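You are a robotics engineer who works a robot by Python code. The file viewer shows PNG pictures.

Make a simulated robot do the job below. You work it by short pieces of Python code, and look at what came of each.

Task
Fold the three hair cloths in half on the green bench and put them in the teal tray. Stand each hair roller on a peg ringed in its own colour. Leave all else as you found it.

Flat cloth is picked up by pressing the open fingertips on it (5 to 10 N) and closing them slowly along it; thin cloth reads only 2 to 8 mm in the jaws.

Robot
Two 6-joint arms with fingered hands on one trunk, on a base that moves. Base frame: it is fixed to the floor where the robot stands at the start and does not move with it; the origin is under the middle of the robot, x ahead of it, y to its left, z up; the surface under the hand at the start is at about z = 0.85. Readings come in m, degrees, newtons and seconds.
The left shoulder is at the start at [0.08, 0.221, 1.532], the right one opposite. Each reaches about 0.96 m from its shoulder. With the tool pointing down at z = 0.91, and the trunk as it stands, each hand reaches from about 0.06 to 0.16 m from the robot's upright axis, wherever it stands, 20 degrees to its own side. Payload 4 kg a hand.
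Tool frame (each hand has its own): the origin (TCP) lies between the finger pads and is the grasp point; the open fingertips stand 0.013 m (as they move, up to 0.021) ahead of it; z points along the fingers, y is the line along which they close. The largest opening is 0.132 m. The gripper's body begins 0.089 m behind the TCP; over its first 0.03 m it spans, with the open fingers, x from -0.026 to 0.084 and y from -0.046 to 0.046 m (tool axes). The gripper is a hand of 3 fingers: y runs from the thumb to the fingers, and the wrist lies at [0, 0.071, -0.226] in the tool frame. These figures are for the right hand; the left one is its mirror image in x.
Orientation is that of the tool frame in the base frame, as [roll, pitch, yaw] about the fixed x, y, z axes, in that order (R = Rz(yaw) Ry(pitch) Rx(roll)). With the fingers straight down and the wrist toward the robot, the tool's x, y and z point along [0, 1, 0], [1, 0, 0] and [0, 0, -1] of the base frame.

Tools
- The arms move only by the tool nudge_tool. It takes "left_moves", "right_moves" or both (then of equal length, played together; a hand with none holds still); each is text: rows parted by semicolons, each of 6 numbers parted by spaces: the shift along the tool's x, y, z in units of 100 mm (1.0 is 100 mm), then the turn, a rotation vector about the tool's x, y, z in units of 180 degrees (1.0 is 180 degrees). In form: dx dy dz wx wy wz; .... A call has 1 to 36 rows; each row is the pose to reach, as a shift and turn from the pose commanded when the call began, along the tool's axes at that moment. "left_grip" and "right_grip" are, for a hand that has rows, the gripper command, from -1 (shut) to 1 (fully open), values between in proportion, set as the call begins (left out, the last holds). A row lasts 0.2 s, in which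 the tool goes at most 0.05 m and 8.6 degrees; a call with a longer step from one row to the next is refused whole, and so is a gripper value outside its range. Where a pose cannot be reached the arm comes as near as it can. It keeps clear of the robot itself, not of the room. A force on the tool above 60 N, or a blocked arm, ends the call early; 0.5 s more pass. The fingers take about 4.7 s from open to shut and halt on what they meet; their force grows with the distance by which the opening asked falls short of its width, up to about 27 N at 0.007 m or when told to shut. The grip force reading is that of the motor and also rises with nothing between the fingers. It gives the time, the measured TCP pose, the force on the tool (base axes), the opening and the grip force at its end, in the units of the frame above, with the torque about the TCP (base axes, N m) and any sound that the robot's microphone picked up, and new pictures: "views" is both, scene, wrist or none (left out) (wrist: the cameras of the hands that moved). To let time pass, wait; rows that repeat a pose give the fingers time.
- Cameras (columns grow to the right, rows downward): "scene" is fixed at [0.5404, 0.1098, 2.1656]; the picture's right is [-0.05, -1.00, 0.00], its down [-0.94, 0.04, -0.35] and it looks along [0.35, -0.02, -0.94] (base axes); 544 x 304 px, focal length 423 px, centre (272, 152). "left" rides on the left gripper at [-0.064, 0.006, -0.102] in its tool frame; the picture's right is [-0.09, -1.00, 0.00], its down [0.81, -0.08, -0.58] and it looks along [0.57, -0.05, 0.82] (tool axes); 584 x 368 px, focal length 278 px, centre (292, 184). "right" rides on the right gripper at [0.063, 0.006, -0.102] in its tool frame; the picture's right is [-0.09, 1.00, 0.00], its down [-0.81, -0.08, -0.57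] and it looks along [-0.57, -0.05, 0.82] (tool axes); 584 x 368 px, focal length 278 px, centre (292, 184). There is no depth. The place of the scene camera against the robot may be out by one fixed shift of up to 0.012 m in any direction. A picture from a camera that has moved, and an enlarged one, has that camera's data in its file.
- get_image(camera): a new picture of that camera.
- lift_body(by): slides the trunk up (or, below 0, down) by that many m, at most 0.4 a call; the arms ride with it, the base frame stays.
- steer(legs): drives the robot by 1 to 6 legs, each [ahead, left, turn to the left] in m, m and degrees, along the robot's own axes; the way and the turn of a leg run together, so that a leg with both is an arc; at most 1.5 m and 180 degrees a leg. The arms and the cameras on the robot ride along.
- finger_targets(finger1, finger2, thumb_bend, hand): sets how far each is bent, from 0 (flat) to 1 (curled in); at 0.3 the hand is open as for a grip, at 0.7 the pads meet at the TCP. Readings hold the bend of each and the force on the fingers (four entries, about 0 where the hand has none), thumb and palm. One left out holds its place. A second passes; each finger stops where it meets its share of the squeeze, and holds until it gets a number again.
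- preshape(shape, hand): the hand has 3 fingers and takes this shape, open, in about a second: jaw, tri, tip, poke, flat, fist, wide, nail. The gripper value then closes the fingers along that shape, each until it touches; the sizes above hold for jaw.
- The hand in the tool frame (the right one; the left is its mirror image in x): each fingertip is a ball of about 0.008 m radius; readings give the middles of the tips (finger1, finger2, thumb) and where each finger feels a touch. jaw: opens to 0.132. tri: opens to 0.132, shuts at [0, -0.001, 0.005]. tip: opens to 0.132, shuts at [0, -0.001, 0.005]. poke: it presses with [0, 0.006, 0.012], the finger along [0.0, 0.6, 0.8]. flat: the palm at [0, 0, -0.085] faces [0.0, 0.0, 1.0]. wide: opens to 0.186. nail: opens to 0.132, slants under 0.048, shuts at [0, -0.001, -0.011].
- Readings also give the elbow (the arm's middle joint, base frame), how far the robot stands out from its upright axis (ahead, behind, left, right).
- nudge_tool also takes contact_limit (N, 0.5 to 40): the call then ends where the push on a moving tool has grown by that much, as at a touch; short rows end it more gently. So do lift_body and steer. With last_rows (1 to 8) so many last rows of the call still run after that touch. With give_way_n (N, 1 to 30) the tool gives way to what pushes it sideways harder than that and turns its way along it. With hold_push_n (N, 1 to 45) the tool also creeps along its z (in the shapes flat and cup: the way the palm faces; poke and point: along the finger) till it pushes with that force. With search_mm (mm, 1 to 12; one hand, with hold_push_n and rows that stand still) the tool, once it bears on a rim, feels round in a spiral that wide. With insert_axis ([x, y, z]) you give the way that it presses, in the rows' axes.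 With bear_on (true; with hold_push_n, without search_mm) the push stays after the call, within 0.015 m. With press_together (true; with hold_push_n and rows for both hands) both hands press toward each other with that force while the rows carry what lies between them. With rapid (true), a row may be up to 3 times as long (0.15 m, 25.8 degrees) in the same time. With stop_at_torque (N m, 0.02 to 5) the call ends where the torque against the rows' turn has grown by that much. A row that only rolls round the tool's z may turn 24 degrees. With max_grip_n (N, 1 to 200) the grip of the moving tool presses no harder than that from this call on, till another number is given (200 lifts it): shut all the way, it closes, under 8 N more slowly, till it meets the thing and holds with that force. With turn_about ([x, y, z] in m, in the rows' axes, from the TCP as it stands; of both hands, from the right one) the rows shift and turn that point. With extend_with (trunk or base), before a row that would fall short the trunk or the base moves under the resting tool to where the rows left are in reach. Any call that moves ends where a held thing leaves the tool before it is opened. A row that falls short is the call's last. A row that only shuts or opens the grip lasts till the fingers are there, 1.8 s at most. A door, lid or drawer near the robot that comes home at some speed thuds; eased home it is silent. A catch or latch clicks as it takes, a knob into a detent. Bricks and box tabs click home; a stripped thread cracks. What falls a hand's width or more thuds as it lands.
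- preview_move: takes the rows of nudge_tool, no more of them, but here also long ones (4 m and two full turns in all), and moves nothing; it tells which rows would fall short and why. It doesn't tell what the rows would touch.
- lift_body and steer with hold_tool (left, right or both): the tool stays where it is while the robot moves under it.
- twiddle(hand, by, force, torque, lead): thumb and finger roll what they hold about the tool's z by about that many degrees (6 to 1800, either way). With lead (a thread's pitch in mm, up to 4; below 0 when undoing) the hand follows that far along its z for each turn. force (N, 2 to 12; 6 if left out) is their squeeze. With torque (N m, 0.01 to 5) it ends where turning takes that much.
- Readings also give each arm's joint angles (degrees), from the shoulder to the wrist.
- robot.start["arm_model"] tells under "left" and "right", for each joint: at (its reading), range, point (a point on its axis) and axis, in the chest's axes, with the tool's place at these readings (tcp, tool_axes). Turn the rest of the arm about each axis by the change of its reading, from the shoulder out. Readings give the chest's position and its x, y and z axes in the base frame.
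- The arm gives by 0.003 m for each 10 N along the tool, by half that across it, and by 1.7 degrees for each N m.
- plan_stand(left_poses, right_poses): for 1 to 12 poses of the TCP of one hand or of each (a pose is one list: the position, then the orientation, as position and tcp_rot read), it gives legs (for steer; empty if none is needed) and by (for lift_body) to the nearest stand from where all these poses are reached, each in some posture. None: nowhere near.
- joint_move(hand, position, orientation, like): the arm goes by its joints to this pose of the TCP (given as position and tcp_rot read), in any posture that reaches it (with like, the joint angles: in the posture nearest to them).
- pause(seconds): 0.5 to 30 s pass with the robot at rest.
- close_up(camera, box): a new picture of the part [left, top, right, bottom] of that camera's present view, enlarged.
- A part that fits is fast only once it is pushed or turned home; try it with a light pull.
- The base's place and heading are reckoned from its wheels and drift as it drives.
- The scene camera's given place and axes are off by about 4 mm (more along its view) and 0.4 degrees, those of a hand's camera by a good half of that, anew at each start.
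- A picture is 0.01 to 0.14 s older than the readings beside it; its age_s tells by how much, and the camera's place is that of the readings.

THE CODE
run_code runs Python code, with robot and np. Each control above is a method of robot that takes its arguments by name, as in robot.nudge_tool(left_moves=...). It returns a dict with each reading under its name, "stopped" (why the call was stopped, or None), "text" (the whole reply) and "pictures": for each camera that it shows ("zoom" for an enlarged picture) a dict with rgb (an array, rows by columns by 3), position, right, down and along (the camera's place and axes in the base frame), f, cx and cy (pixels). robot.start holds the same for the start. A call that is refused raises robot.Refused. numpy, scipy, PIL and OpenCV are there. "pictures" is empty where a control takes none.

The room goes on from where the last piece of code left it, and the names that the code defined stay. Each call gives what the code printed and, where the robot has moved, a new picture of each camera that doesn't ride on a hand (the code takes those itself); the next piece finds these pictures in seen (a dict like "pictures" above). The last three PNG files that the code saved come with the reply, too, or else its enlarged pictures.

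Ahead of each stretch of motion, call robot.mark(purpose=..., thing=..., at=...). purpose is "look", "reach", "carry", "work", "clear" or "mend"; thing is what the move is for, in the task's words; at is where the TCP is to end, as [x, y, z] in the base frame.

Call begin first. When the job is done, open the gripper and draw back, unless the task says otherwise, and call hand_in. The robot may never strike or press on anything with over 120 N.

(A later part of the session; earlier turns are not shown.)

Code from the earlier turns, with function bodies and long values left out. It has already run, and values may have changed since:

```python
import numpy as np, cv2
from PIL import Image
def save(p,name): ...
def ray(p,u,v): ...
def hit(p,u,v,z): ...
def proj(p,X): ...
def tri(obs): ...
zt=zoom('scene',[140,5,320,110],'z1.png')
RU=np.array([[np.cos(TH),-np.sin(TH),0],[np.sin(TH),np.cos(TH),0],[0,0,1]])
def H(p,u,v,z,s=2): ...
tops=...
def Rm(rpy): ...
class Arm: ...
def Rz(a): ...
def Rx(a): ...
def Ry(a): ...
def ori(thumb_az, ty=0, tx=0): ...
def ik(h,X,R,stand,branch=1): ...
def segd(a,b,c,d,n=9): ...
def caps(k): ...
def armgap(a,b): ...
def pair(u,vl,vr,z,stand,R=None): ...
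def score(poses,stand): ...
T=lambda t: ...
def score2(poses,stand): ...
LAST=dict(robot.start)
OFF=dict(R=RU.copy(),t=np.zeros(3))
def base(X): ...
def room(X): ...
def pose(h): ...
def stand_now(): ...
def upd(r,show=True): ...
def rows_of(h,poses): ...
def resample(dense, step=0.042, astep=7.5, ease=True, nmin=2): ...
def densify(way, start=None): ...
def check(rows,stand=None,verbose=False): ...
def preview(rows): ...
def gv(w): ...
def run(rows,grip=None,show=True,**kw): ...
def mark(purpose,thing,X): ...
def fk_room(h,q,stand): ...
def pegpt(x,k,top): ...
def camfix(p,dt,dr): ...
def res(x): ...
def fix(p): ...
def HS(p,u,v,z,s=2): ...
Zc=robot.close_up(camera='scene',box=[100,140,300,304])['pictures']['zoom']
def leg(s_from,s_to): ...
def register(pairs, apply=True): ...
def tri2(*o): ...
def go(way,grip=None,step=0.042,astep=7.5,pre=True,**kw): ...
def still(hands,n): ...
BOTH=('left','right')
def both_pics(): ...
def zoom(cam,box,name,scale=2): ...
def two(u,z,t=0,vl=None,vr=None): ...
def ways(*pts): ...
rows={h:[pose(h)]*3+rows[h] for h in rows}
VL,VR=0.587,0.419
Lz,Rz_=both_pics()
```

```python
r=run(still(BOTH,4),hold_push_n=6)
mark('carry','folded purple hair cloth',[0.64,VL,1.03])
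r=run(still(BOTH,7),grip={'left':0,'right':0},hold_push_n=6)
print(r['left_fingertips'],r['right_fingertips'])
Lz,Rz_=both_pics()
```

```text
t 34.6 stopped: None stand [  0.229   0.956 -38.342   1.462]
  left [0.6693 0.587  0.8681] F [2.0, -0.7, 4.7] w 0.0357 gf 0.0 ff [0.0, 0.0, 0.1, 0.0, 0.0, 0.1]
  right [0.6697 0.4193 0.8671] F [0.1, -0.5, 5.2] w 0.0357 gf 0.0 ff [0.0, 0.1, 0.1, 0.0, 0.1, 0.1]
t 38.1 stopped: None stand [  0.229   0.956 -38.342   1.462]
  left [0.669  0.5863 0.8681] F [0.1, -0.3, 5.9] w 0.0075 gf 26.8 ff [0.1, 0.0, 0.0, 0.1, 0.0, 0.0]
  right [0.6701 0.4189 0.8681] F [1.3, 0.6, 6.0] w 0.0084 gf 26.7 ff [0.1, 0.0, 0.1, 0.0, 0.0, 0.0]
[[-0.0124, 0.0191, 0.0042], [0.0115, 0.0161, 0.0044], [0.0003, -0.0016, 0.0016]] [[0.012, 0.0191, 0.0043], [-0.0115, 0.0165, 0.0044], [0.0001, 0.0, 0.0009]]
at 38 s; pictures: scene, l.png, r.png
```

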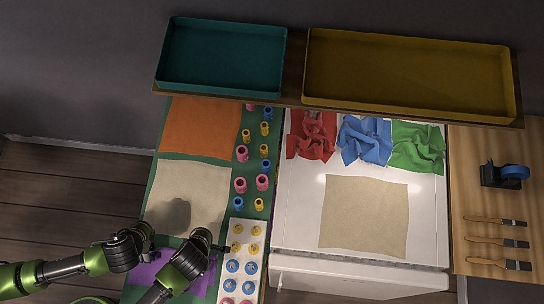

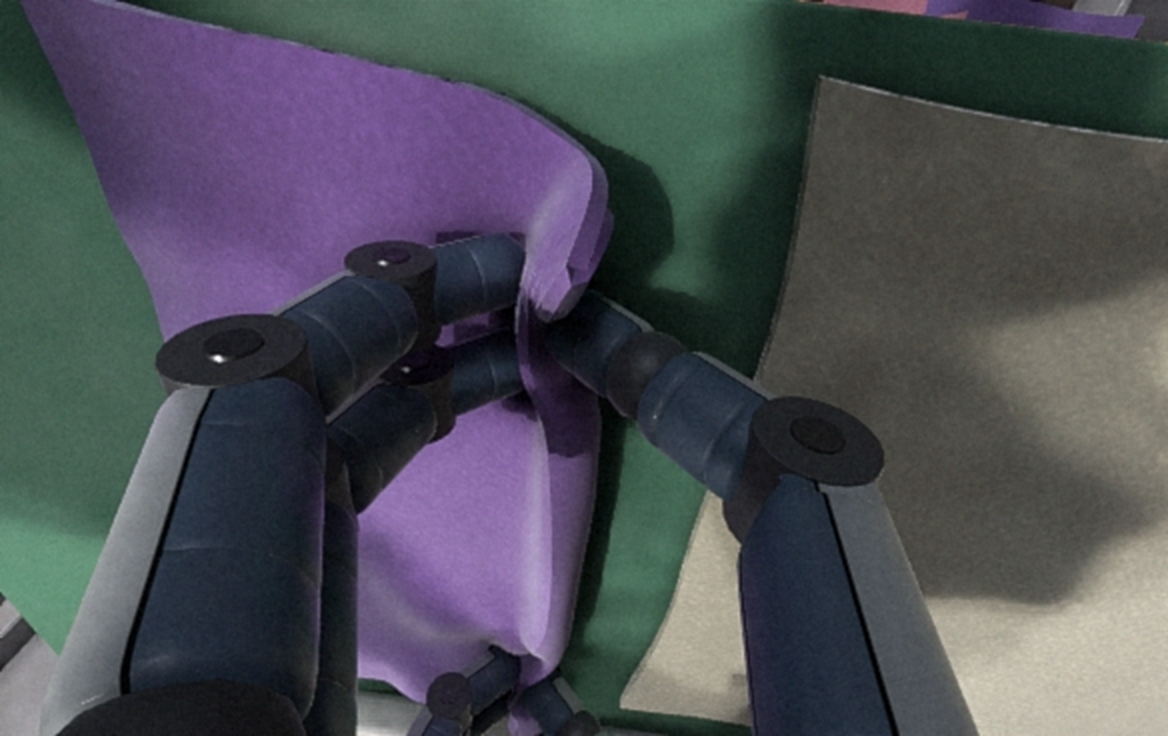

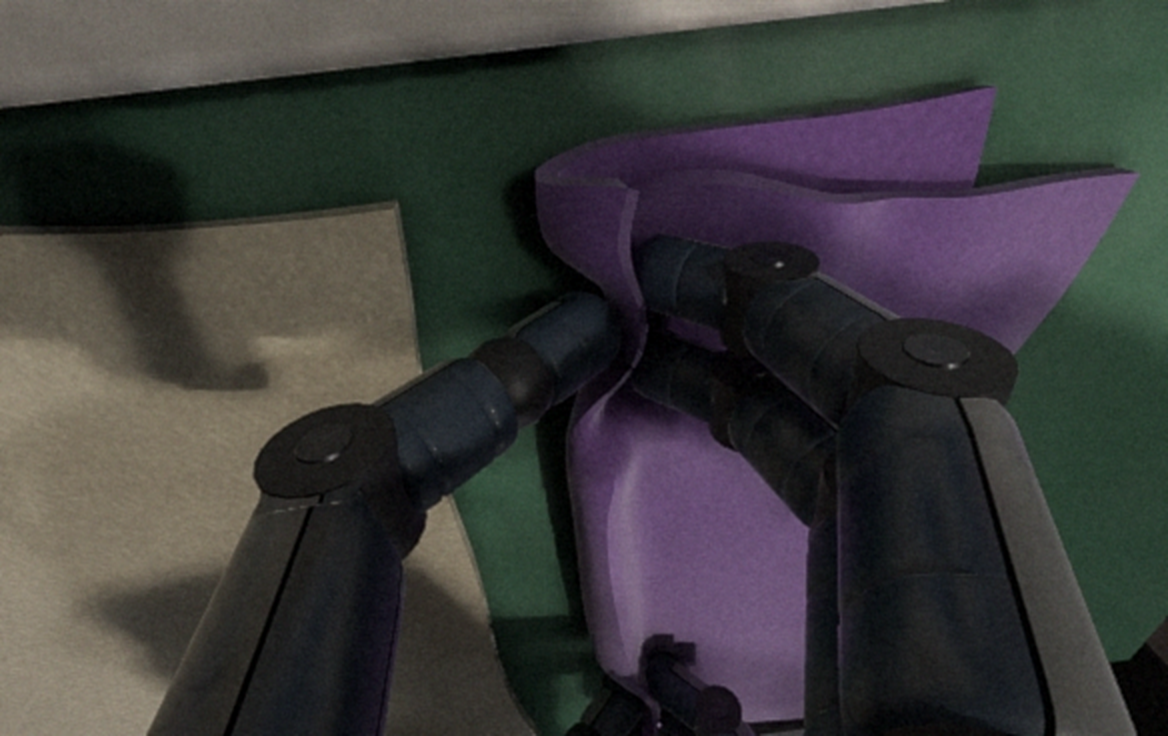

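```python
SEP=0.167
def tw(u,v,z,t=0): return ([u,v+SEP/2,z],T(t)),([u,v-SEP/2,z],T(t))
W=ways(tw(0.655,0.503,0.93,0),tw(0.63,0.495,1.05,14),tw(0.625,0.45,1.25,30),tw(0.625,0.41,1.41,38))
rows=resample(densify(W),step=0.035); check(rows,verbose=True); preview(rows);
```

```text
0 [('l', array([0.665, 0.586, 0.886]), array([ -32.,   22.,   72.,  -34.,  -81., -108.])), ('r', array([0.666, 0.419, 0.886]), array([ -4.,  27.,  64.,  22., -62., 140.]))] 0.039
1 [('l', array([0.658, 0.586, 0.918]), array([ -34.,   21.,   78.,  -37.,  -86., -110.])), ('r', array([0.658, 0.419, 0.918]), array([ -3.,  24.,  73.,  24., -66., 141.]))] 0.037
2 [('l', array([0.65 , 0.586, 0.95 ]), array([ -36.,   21.,   83.,  -40.,  -90., -111.])), ('r', array([0.65 , 0.419, 0.95 ]), array([ -1.,  22.,  81.,  26., -70., 141.]))] 0.035
3 [('l', array([0.642, 0.585, 0.983]), array([ -38.,   21.,   87.,  -45.,  -94., -112.])), ('r', array([0.642, 0.418, 0.983]), array([  0.,  20.,  89.,  28., -72., 142.]))] 0.033
4 [('l', array([0.634, 0.582, 1.015]), array([ -41.,   22.,   91.,  -49.,  -97., -114.])), ('r', array([0.634, 0.415, 1.015]), array([  2.,  19.,  95.,  31., -74., 142.]))] 0.031
5 [('l', array([0.63 , 0.579, 1.048]), array([ -43.,   23.,   93.,  -54.,  -99., -116.])), ('r', array([0.63 , 0.412, 1.048]), array([  4.,  19., 100.,  34., -76., 143.]))] 0.031
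6 [('l', array([0.629, 0.574, 1.081]), array([ -44.,   25.,   95.,  -57., -101., -119.])), ('r', array([0.629, 0.407, 1.081]), array([  5.,  20., 103.,  36., -78., 144.]))] 0.032
7 [('l', array([0.627, 0.568, 1.113]), array([ -45.,   27.,   96.,  -60., -102., -122.])), ('r', array([0.627, 0.401, 1.113]), array([  7.,  21., 106.,  38., -80., 145.]))] 0.033
8 [('l', array([0.626, 0.561, 1.146]), array([ -46.,   30.,   96.,  -64., -103., -125.])), ('r', array([0.626, 0.394, 1.146]), array([  8.,  23., 108.,  40., -82., 146.]))] 0.034
9 [('l', array([0.626, 0.552, 1.178]), array([ -48.,   33.,   96.,  -67., -103., -127.])), ('r', array([0.626, 0.385, 1.178]), array([ 10.,  25., 109.,  42., -83., 148.]))] 0.036
10 [('l', array([0.625, 0.544, 1.21 ]), array([ -48.,   36.,   95.,  -70., -103., -130.])), ('r', array([0.625, 0.377, 1.21 ]), array([ 11.,  28., 110.,  45., -84., 149.]))] 0.037
11 [('l', array([0.625, 0.535, 1.242]), array([ -49.,   39.,   94.,  -73., -102., -132.])), ('r', array([0.625, 0.368, 1.242]), array([ 12.,  31., 110.,  47., -85., 151.]))] 0.04
12 [('l', array([0.625, 0.528, 1.275]), array([ -50.,   43.,   92.,  -75., -102., -134.])), ('r', array([0.625, 0.361, 1.275]), array([ 14.,  34., 110.,  48., -86., 153.]))] 0.042
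13 [('l', array([0.625, 0.52 , 1.307]), array([ -50.,   46.,   91.,  -77., -102., -136.])), ('r', array([0.625, 0.353, 1.307]), array([ 15.,  38., 110.,  50., -87., 155.]))] 0.044
14 [('l', array([0.625, 0.512, 1.339]), array([ -51.,   50.,   89.,  -79., -101., -138.])), ('r', array([0.625, 0.345, 1.339]), array([ 16.,  41., 109.,  51., -87., 156.]))] 0.047
15 [('l', array([0.625, 0.503, 1.371]), array([ -51.,   54.,   86.,  -81., -101., -139.])), ('r', array([0.625, 0.336, 1.371]), array([ 16.,  45., 108.,  53., -88., 158.]))] 0.049
16 [('l', array([0.625, 0.497, 1.397]), array([ -52.,   57.,   84.,  -82., -100., -140.])), ('r', array([0.625, 0.33 , 1.397]), array([ 17.,  48., 106.,  54., -88., 159.]))] 0.05
17 [('l', array([0.625, 0.494, 1.41 ]), array([ -52.,   59.,   82.,  -82.,  -99., -141.])), ('r', array([0.625, 0.326, 1.41 ]), array([ 18.,  50., 105.,  54., -88., 160.]))] 0.051
rows 18 limit margin 12.1 gap 0.031 reach 0.650 max dq 10
every row is in reach
left fingertips at the last pose, as now bent (base frame): [[0.673, 0.385, 1.393], [0.671, 0.361, 1.394], [0.685, 0.37, 1.406]]
right fingertips at the last pose, as now bent (base frame): [[0.637, 0.199, 1.392], [0.643, 0.222, 1.393], [0.652, 0.209, 1.406]]
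at 38 s; pictures: scene
```

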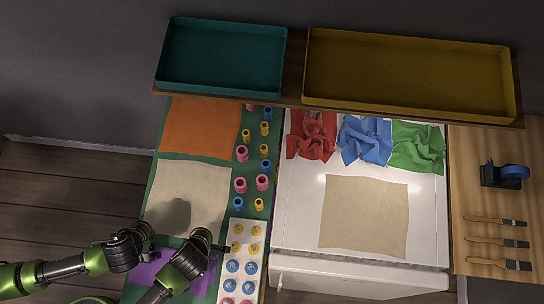

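```python
mark('carry','folded purple hair cloth',rows['left'][-1][0])
r=run(rows)
if not r['stopped'] and r['left_width']>0.003 and r['right_width']>0.003:
    S2=(0.565,0.975,-38.3,1.46)
    lg=leg(stand_now(),S2); print(lg)
    mark('carry','folded purple hair cloth',[0.96,0.51,1.41])
    r=upd(robot.steer(legs=[lg]))
Lz,Rz_=both_pics()
```

```text
t 42.2 stopped: None stand [  0.229   0.956 -38.342   1.462]
  left [0.6252 0.4919 1.4074] F [2.7, -2.5, -0.8] w 0.0078 gf 27.3 ff [0.1, 0.0, 0.0, 0.0, 0.1, 0.0]
  right [0.6238 0.3272 1.4066] F [0.7, -1.2, -0.2] w 0.0072 gf 27.5 ff [0.0, 0.0, 0.0, 0.0, 0.1, 0.0]
[0.25143952382114076, 0.22320476501804867, 0.04198453267847669]
t 45.3 stopped: None stand [  0.565   0.98  -38.342   1.462]
  left [0.9555 0.5146 1.4076] F [3.1, -2.8, -0.1] w 0.0078 gf 26.9 ff [0.1, 0.0, 0.0, 0.0, 0.0, 0.0]
  right [0.9546 0.3495 1.4074] F [0.6, -0.9, 0.3] w 0.0072 gf 26.7 ff [0.1, 0.0, 0.0, 0.0, 0.0, 0.0]
at 46 s; pictures: scene, l.png, r.png
```

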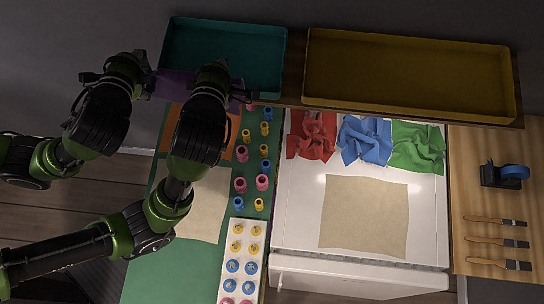

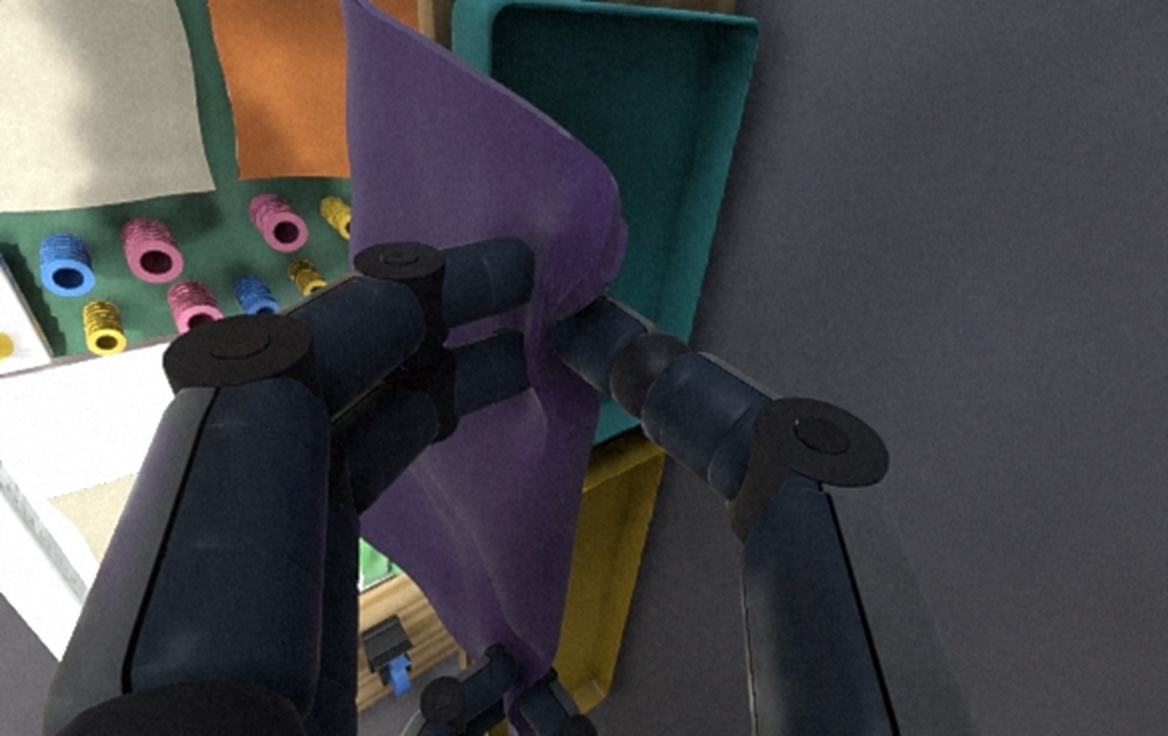

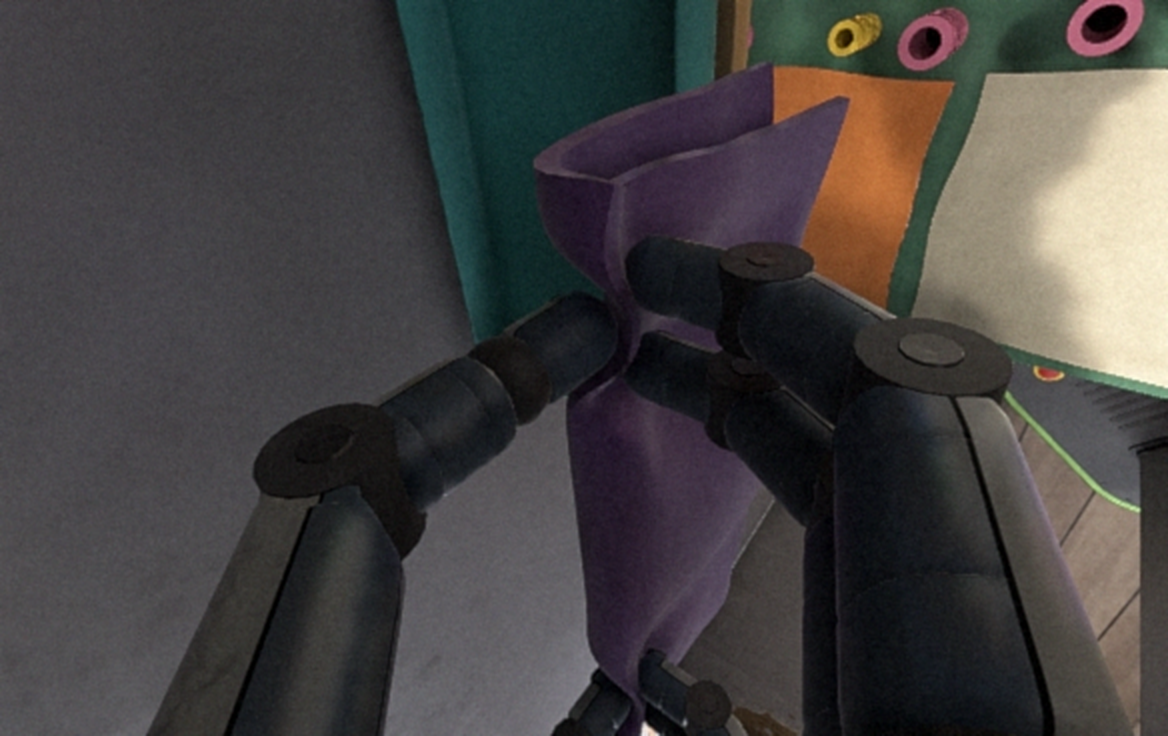

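```python
def HS(p,u,v,z,s=2): return RU.T@hit(fix(p),u/s,v/s,z)
ROL={k:HS(*tops[k],0.915) for k in tops}
for k in ROL: print(k,ROL[k])
cb=HS(Zc,662,102,.854); co=HS(Zc,660,79,.854)
prs=[(Lz,(68,278),ROL['B3']),(Lz,(156,263),ROL['P3']),(Lz,(106,342),ROL['Y4']),(Lz,(286,233),ROL['P1']),(Lz,(216,190),cb),(Lz,(239,179),co),
(Rz_,(846,38),ROL['Y2']),(Rz_,(925,44),ROL['P1']),(Rz_,(1105,21),ROL['P3']),(Rz_,(953,82),co),(Rz_,(986,73),cb)]
register(prs)
print([np.round(proj(p,base(X))*2-uv,1) for p,uv,X in prs])
for z in (1.22,1.23,1.24,1.25,1.26):
    print(z,'scene back',HS(zt,500,91,z)[0].round(4),'L back',H(Lz,745,120,z)[0].round(4),H(Lz,700,305,z)[0].round(4),'R back',H(Rz_,410,70,z)[0].round(4),H(Rz_,462,300,z)[0].round(4),
      '| front',HS(zt,500,473,z)[0].round(4),H(Lz,490,50,z)[0].round(4),H(Rz_,677,50,z)[0].round(4),'| left',HS(zt,150,240,z)[1].round(4),H(Lz,620,8,z)[1].round(4))
for z in (1.17,1.18,1.19,1.2,1.21):
    print(z,'shelf top front: scene',HS(zt,88,497,z)[0].round(4),'L',H(Lz,433,20,z)[0].round(4),'R',H(Rz_,734,30,z)[0].round(4),' under: scene',HS(zt,97,515,z-.02)[0].round(4),H(Lz,418,15,z-.02)[0].round(4),H(Rz_,750,30,z-.02)[0].round(4))
za_=zoom('left',[190,0,400,132],'z1.png'); zb_=zoom('right',[180,0,440,164],'z2.png'); zs_=zoom('scene',[60,0,320,146],'z3.png')
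```

```text
B1 [1.1449 0.2874 0.915 ]
Y1 [1.0897 0.2927 0.915 ]
Y2 [1.0559 0.3486 0.915 ]
Y3 [1.0113 0.2852 0.915 ]
P1 [0.9944 0.3533 0.915 ]
B2 [0.9592 0.2718 0.915 ]
P2 [0.9053 0.2774 0.915 ]
P3 [0.8879 0.3434 0.915 ]
B3 [0.8286 0.3415 0.915 ]
Y4 [0.8339 0.2782 0.915 ]
rms 1.39 stand [  0.5647   0.98   -38.342    1.4616] -> [  0.5642   0.9787 -38.205    1.4616]
[array([0.5, 0.5]), array([-0.1, -0. ]), array([1. , 0.8]), array([-0.1,  0.1]), array([-1.3, -3.3]), array([-0.9,  0.3]), array([-0.2, -0.6]), array([-0. , -1.6]), array([-2.2,  2. ]), array([ 3. , -2.4]), array([-0.1,  0.5])]
1.22 scene back 1.2471 L back 1.252 1.2513 R back 1.2527 1.2558 | front 1.0471 1.0417 1.0432 | left 0.5662 0.5679
1.23 scene back 1.2396 L back 1.2383 1.2376 R back 1.2389 1.2419 | front 1.0417 1.0359 1.0374 | left 0.5623 0.5682
1.24 scene back 1.232 L back 1.2245 1.2239 R back 1.2252 1.2281 | front 1.0363 1.0301 1.0316 | left 0.5585 0.5685
1.25 scene back 1.2245 L back 1.2108 1.2102 R back 1.2114 1.2142 | front 1.0309 1.0243 1.0258 | left 0.5546 0.5688
1.26 scene back 1.217 L back 1.1971 1.1965 R back 1.1977 1.2003 | front 1.0254 1.0185 1.02 | left 0.5507 0.5691
1.17 shelf top front: scene 1.0401 L 1.037 R 1.0384  under: scene 1.0414 1.0379 1.0385
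1.18 shelf top front: scene 1.035 L 1.0323 R 1.0337  under: scene 1.0364 1.0334 1.034
1.19 shelf top front: scene 1.0299 L 1.0276 R 1.0289  under: scene 1.0314 1.0289 1.0296
1.2 shelf top front: scene 1.0248 L 1.0228 R 1.0242  under: scene 1.0264 1.0245 1.0251
1.21 shelf top front: scene 1.0198 L 1.0181 R 1.0195  under: scene 1.0214 1.02 1.0207
at 47 s; pictures: z1.png, z2.png, z3.png
```

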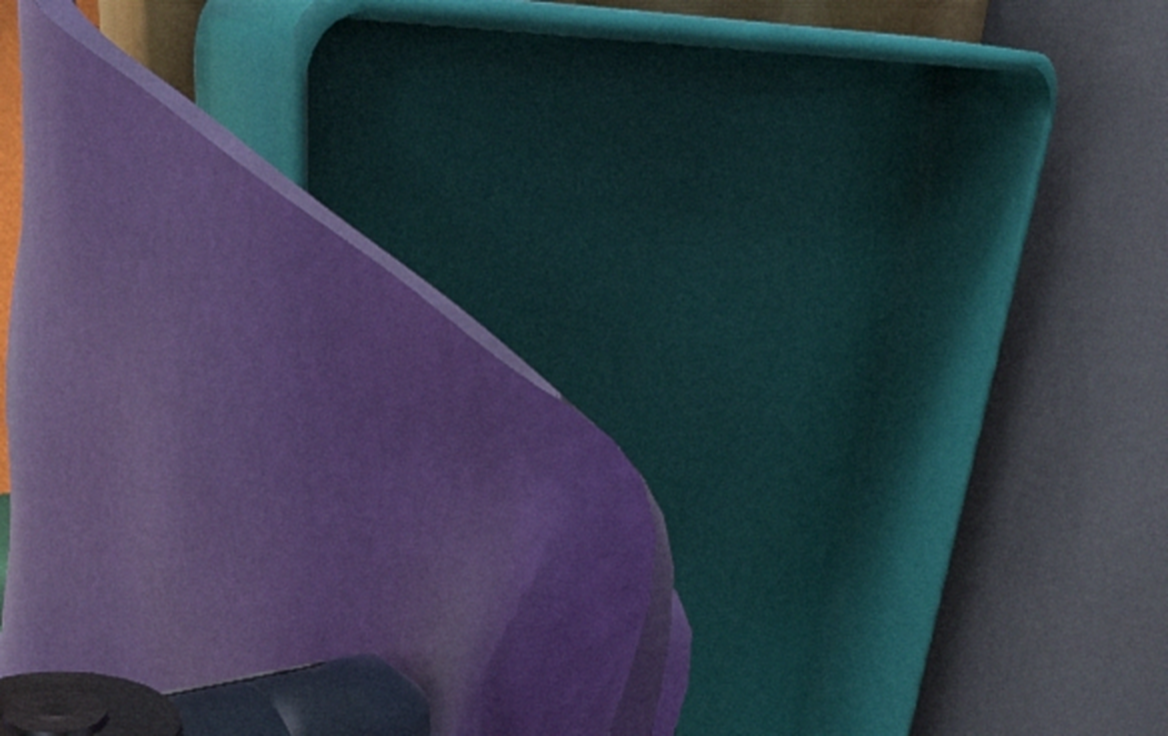

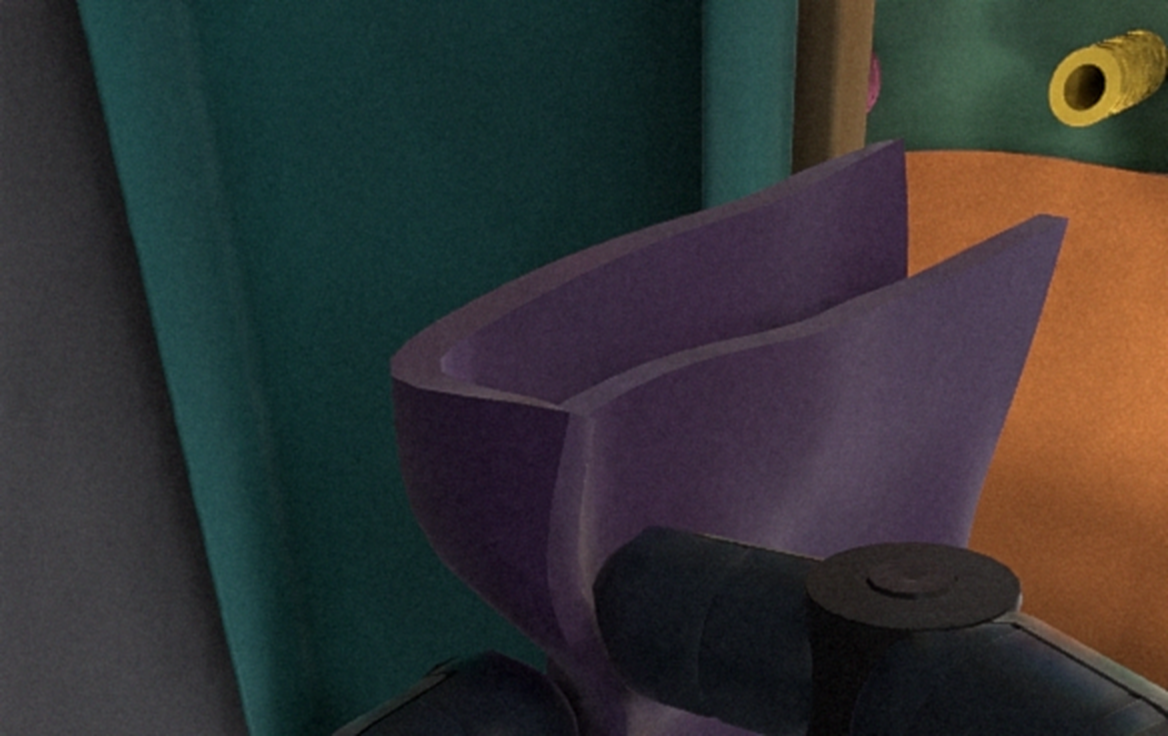

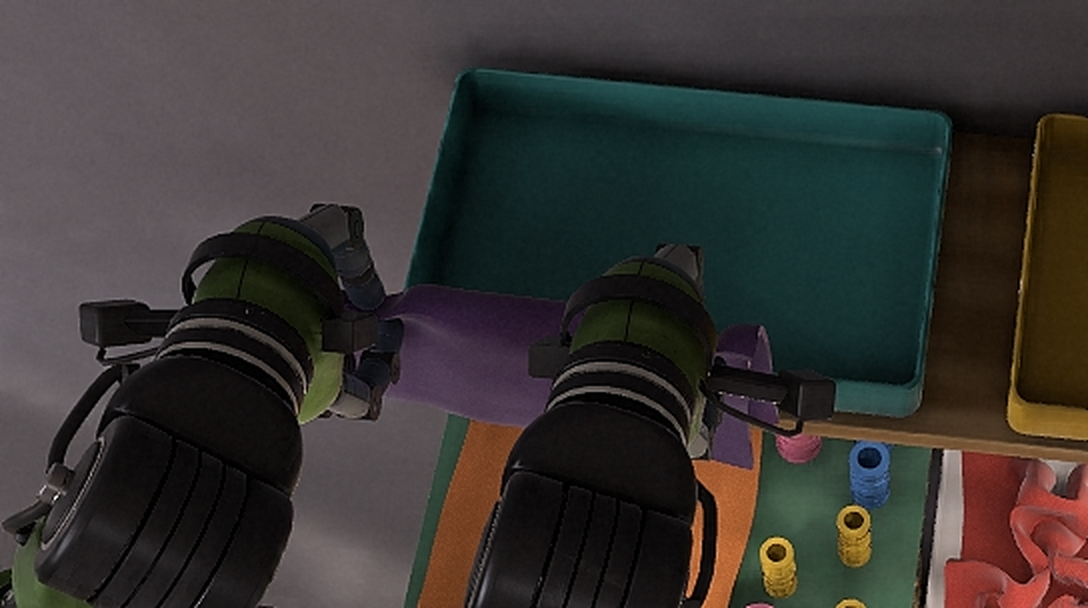

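```python
def toodo(p):
    # scene picture expressed in the drifted frame
    q=fix(p); M=OFF['R']@RU.T
    q['position']=M@q['position']+OFF['t']
    for k in ('right','down','along'): q[k]=M@q[k]
    return q
for z in (1.17,1.18,1.19,1.2): print(z,'shelf back',HS(zt,930,157,z)[0].round(4),H(za_,988,20,z)[0].round(4),'tray foot',HS(zt,500,520,z)[0].round(4),H(za_,195,60,z)[0].round(4),H(zb_,796,60,z)[0].round(4),'floor back',HS(zt,850,180,z+.004)[0].round(4),H(zb_,205,100,z+.004)[0].round(4))
print('hanging corner',tri2((toodo(zs_),(752,467)),(zb_,(1055,215))))
print('fold end',tri2((toodo(zs_),(762,325)),(zb_,(392,365))))
print(pose('left')[0],pose('right')[0])
print('tray right rim',HS(zt,860,320,1.229),'left',HS(zt,150,240,1.229))
```

```text
1.17 shelf back 1.2704 1.2766 tray foot 1.0501 1.0475 1.0488 floor back 1.2498 1.2586
1.18 shelf back 1.263 1.2643 tray foot 1.045 1.0425 1.0437 floor back 1.2426 1.2467
1.19 shelf back 1.2556 1.252 tray foot 1.0398 1.0374 1.0386 floor back 1.2354 1.2348
1.2 shelf back 1.2482 1.2397 tray foot 1.0346 1.0324 1.0335 floor back 1.2282 1.2228
hanging corner (array([0.9471, 0.3234, 1.2923]), np.float64(1.8))
fold end (array([0.9761, 0.317 , 1.3952]), np.float64(8.7))
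[0.9562 0.5141 1.4076] [0.9557 0.3491 1.4074]
tray right rim [1.1369 0.24   1.229 ] left [1.1419 0.5627 1.229 ]
at 47 s; pictures: none, as the robot has not moved
```

```python
def toolpt(h,p,uv,x):
    P=np.array(LAST[h+'_position']);R=Rm(LAST[h+'_tcp_rot']); o,d=ray(p,uv[0]/2,uv[1]/2); o=R.T@(o-P); d=R.T@d
    return o+d*(x-o[0])/d[0]
print('thumb knuckle',toolpt('left',Lz,(821,435),-0.011),'outer',toolpt('left',Lz,(888,458),-0.011),'dip',toolpt('left',Lz,(655,350),-0.008))
print('finger knuckle',toolpt('left',Lz,(240,343),-0.023),'outer',toolpt('left',Lz,(164,358),-0.023),'dip',toolpt('left',Lz,(398,258),-0.021))
SEP=0.165
W=ways(tw(1.03,0.41,1.39,34),tw(1.078,0.399,1.345,30),tw(1.088,0.399,1.305,28),tw(1.125,0.399,1.258,26),tw(1.165,0.399,1.226,25),tw(1.182,0.399,1.215,25))
rows=resample(densify(W),step=0.02); check(rows,verbose=True); preview(rows);
```

```text
thumb knuckle [-0.011  -0.034  -0.0411] outer [-0.011  -0.0424 -0.0451] dip [-0.008  -0.0123 -0.0167]
finger knuckle [-0.023   0.0438 -0.0461] outer [-0.023   0.0502 -0.0502] dip [-0.021   0.0338 -0.0146]
0 [('l', array([0.966, 0.511, 1.407]), array([ -51.,   60.,   80.,  -82.,  -99., -140.])), ('r', array([0.966, 0.346, 1.407]), array([ 17.,  50., 104.,  54., -88., 159.]))] 0.047
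1 [('l', array([0.984, 0.505, 1.405]), array([ -49.,   60.,   79.,  -79.,  -99., -139.])), ('r', array([0.984, 0.34 , 1.405]), array([ 16.,  51., 100.,  52., -86., 157.]))] 0.045
2 [('l', array([1.002, 0.5  , 1.4  ]), array([ -47.,   61.,   77.,  -77.,  -98., -138.])), ('r', array([1.002, 0.335, 1.4  ]), array([ 14.,  53.,  97.,  51., -85., 156.]))] 0.044
3 [('l', array([1.019, 0.495, 1.394]), array([ -45.,   61.,   75.,  -75.,  -97., -137.])), ('r', array([1.019, 0.33 , 1.394]), array([ 13.,  54.,  93.,  49., -84., 155.]))] 0.043
4 [('l', array([1.036, 0.491, 1.387]), array([ -44.,   62.,   73.,  -73.,  -96., -135.])), ('r', array([1.036, 0.326, 1.387]), array([ 12.,  55.,  89.,  48., -83., 153.]))] 0.041
5 [('l', array([1.052, 0.487, 1.376]), array([ -42.,   62.,   71.,  -71.,  -95., -134.])), ('r', array([1.052, 0.322, 1.376]), array([ 11.,  56.,  85.,  46., -81., 152.]))] 0.039
6 [('l', array([1.066, 0.483, 1.363]), array([ -41.,   62.,   70.,  -69.,  -94., -133.])), ('r', array([1.066, 0.318, 1.363]), array([ 10.,  56.,  82.,  45., -80., 150.]))] 0.038
7 [('l', array([1.077, 0.482, 1.348]), array([ -39.,   61.,   68.,  -67.,  -94., -131.])), ('r', array([1.077, 0.317, 1.348]), array([  9.,  57.,  79.,  45., -78., 149.]))] 0.036
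8 [('l', array([1.082, 0.482, 1.33 ]), array([ -39.,   60.,   68.,  -66.,  -93., -130.])), ('r', array([1.082, 0.316, 1.33 ]), array([  8.,  56.,  78.,  44., -77., 148.]))] 0.035
9 [('l', array([1.086, 0.482, 1.311]), array([ -38.,   59.,   68.,  -65.,  -93., -129.])), ('r', array([1.086, 0.316, 1.311]), array([  8.,  55.,  77.,  43., -76., 146.]))] 0.033
10 [('l', array([1.094, 0.482, 1.293]), array([ -37.,   58.,   67.,  -63.,  -92., -127.])), ('r', array([1.094, 0.316, 1.293]), array([  7.,  54.,  75.,  43., -75., 145.]))] 0.032
11 [('l', array([1.106, 0.482, 1.278]), array([ -36.,   57.,   66.,  -62.,  -90., -126.])), ('r', array([1.106, 0.316, 1.278]), array([  6.,  54.,  71.,  42., -73., 144.]))] 0.031
12 [('l', array([1.119, 0.482, 1.264]), array([ -35.,   57.,   64.,  -61.,  -89., -125.])), ('r', array([1.119, 0.316, 1.264]), array([  5.,  55.,  68.,  42., -70., 142.]))] 0.03
13 [('l', array([1.132, 0.482, 1.251]), array([ -33.,   57.,   62.,  -60.,  -87., -124.])), ('r', array([1.132, 0.316, 1.251]), array([  4.,  56.,  64.,  42., -68., 141.]))] 0.03
14 [('l', array([1.147, 0.482, 1.239]), array([ -32.,   57.,   60.,  -59.,  -85., -123.])), ('r', array([1.147, 0.316, 1.239]), array([  3.,  57.,  59.,  42., -65., 139.]))] 0.029
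15 [('l', array([1.163, 0.482, 1.228]), array([ -31.,   57.,   57.,  -58.,  -83., -121.])), ('r', array([1.163, 0.316, 1.228]), array([  2.,  59.,  53.,  42., -62., 137.]))] 0.029
16 [('l', array([1.175, 0.482, 1.219]), array([ -30.,   58.,   55.,  -58.,  -81., -120.])), ('r', array([1.175, 0.316, 1.219]), array([  2.,  61.,  48.,  43., -59., 135.]))] 0.029
17 [('l', array([1.182, 0.482, 1.215]), array([ -29.,   58.,   53.,  -58.,  -80., -119.])), ('r', array([1.182, 0.316, 1.215]), array([  1.,  62.,  45.,  43., -57., 134.]))] 0.029
rows 18 limit margin 13.3 gap 0.029 reach 0.692 max dq 6
every row is in reach
left fingertips at the last pose, as now bent (base frame): [[1.218, 0.272, 1.205], [1.215, 0.249, 1.205], [1.233, 0.257, 1.213]]
right fingertips at the last pose, as now bent (base frame): [[1.182, 0.087, 1.204], [1.188, 0.11, 1.205], [1.2, 0.096, 1.214]]
at 47 s; pictures: scene
```

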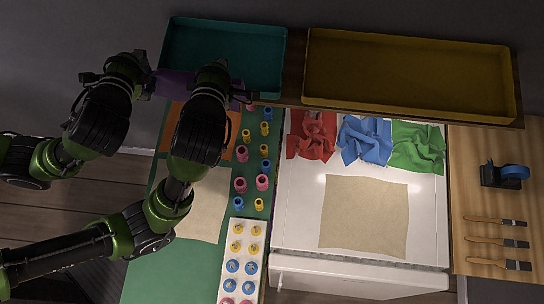

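```python
mark('carry','folded purple hair cloth',rows['left'][-1][0])
r=run(rows)
Lz,Rz_=both_pics()
```

```text
t 51.6 stopped: None stand [  0.564   0.979 -38.205   1.462]
  left [1.1835 0.4825 1.215 ] F [1.1, -2.2, 0.3] w 0.0078 gf 27.4 ff [0.0, 0.0, 0.0, 0.0, 0.1, 0.0]
  right [1.183  0.3163 1.2152] F [0.3, 0.9, 1.2] w 0.0072 gf 26.4 ff [0.1, 0.0, 0.1, 0.0, 0.1, 0.0]
at 52 s; pictures: scene, l.png, r.png
```

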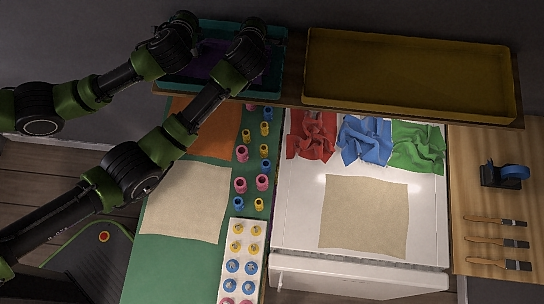

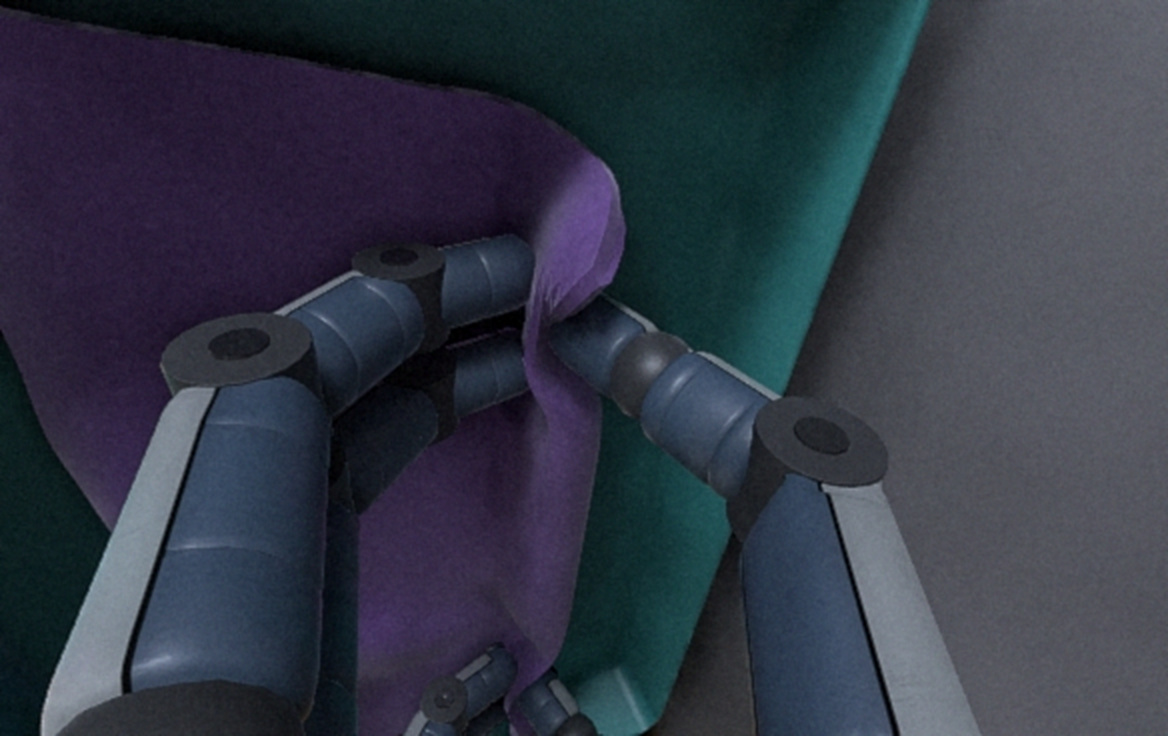

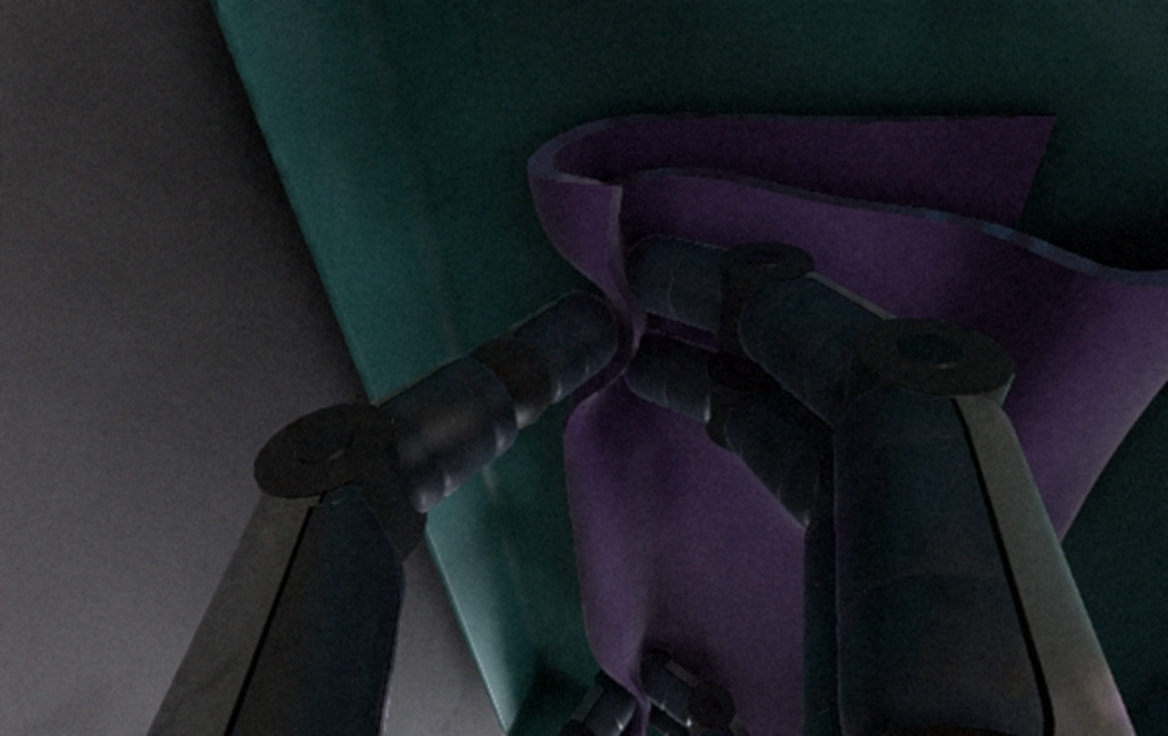

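```python
mark('clear','folded purple hair cloth',[0.95,0.54,1.27])
W=ways(tw(1.176,0.399,1.235,25),tw(1.15,0.402,1.285,27),tw(1.04,0.42,1.30,30),tw(0.92,0.46,1.24,28),tw(0.84,0.505,1.08,14),tw(0.83,0.512,0.99,5))
SEP=0.17
rows=resample(densify(W),step=0.035)
rows={h:[pose(h)]*2+[(pose(h)[0]+[0,0,0.003],pose(h)[1]),(pose(h)[0]+[-0.001,0,0.008],pose(h)[1])]+rows[h] for h in rows}
check(rows); t=preview(rows)['text']
if t.startswith('every'):
    r=run(rows,grip={'left':0.045,'right':0.045})
    Lz,Rz_=both_pics(); zs_=zoom('scene',[140,5,320,110],'z3.png')
```

```text
rows 23 limit margin 3.4 gap 0.009 reach 0.693 max dq 10
every row is in reach
left fingertips at the last pose, as now bent (base frame): [[0.888, 0.449, 0.985], [0.885, 0.425, 0.985], [0.904, 0.433, 0.988]]
right fingertips at the last pose, as now bent (base frame): [[0.853, 0.263, 0.983], [0.859, 0.286, 0.983], [0.873, 0.272, 0.987]]
t 57.3 stopped: None stand [  0.564   0.979 -38.205   1.462]
  left [0.8295 0.5947 0.9901] F [1.1, -2.0, 0.5] w 0.0459 gf 0.1 ff [0.1, 0.0, 0.0, 0.0, 0.0, 0.1]
  right [0.8302 0.4292 0.9886] F [-0.2, 0.4, 1.6] w 0.0447 gf 0.1 ff [0.1, 0.0, 0.1, 0.0, 0.0, 0.0]
at 57 s; pictures: scene, l.png, r.png, z3.png
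```

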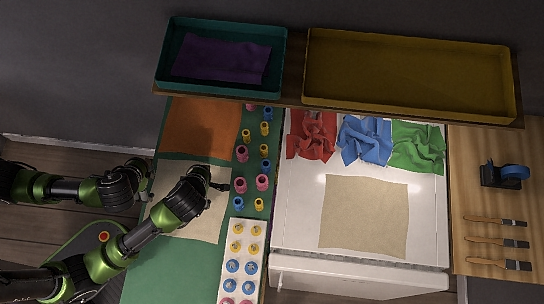

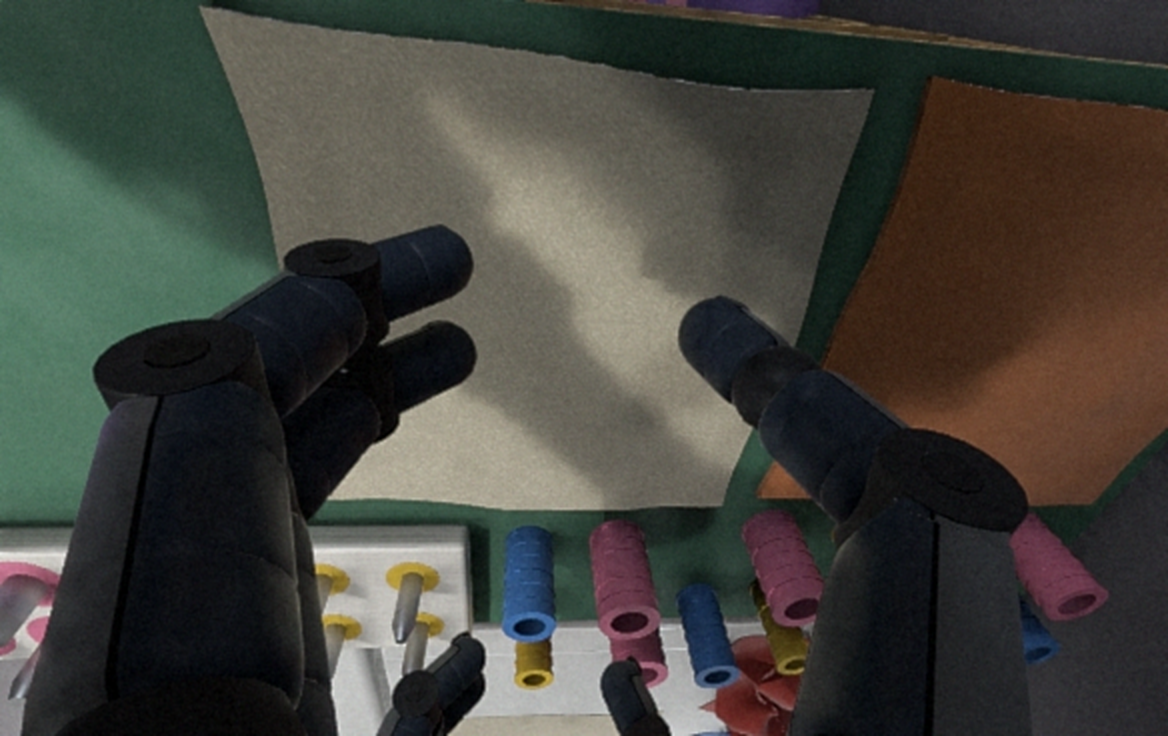

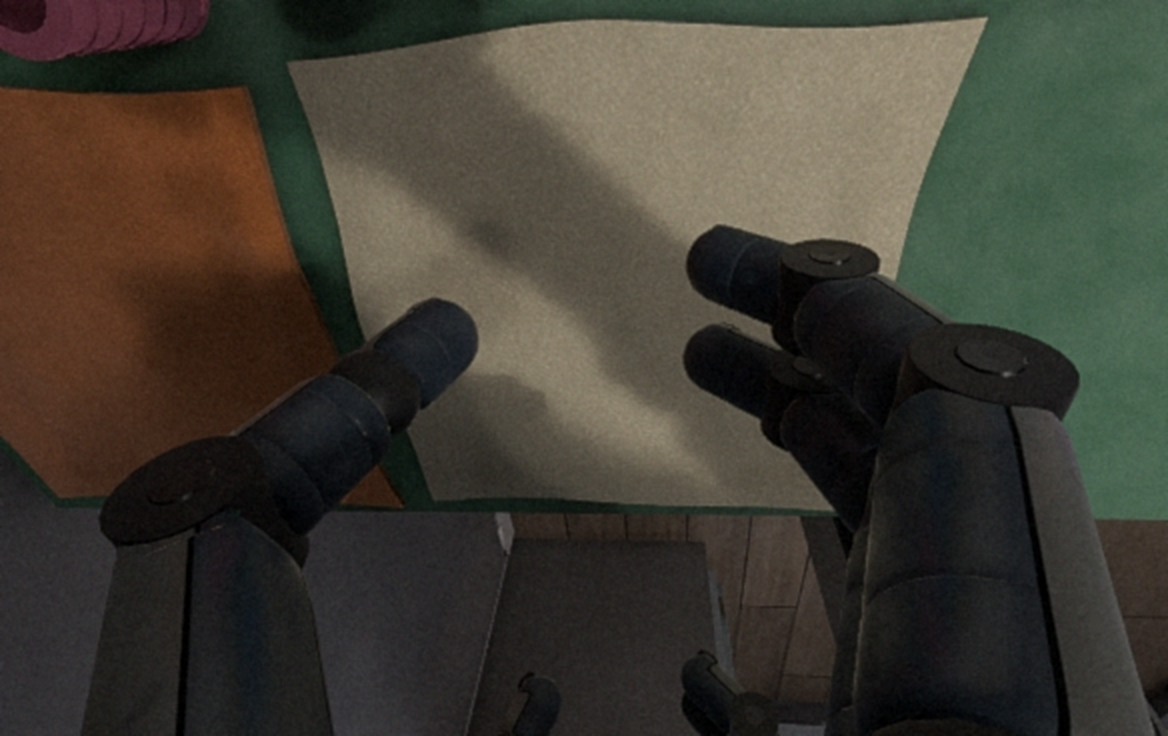

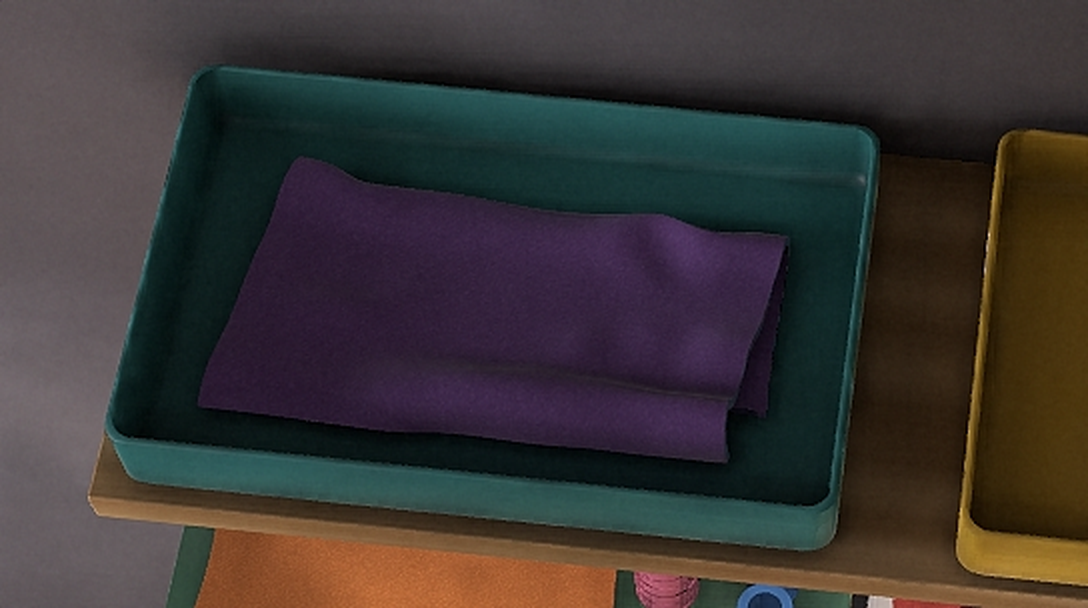

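```python
def zoomg(cam,box,name,g=0.6,scale=2):
    p=robot.close_up(camera=cam,box=box)['pictures']['zoom']
    a=(np.asarray(p['rgb']).astype(float)/255); a=(a/np.percentile(a,99.5)).clip(0,1)**g
    im=Image.fromarray((a*255).astype('uint8')); im.resize((im.width*scale,im.height*scale),Image.LANCZOS).save(name); return p
for n,uv,z in [('fold far',(788,237),1.2),('bot far',(767,418),1.192),('top far',(727,462),1.192),('fold near',(300,157),1.205),('top near',(198,406),1.195),('fold mid',(520,207),1.2),('top mid',(480,436),1.193),('ridge',(560,372),1.2)]:
    print(n,HS(zs_,*uv,z))
zq=zoomg('scene',[215,38,290,92],'z1.png'); zq2=zoomg('scene',[160,25,250,85],'z2.png')
```

```text
fold far [1.1964 0.2792 1.2   ]
bot far [1.1044 0.278  1.192 ]
top far [1.0797 0.2933 1.192 ]
fold near [1.2107 0.5115 1.205 ]
top near [1.0791 0.5356 1.195 ]
fold mid [1.1985 0.4056 1.2   ]
top mid [1.0796 0.4061 1.193 ]
ridge [1.1126 0.3738 1.2   ]
at 57 s; pictures: z1.png, z2.png
```

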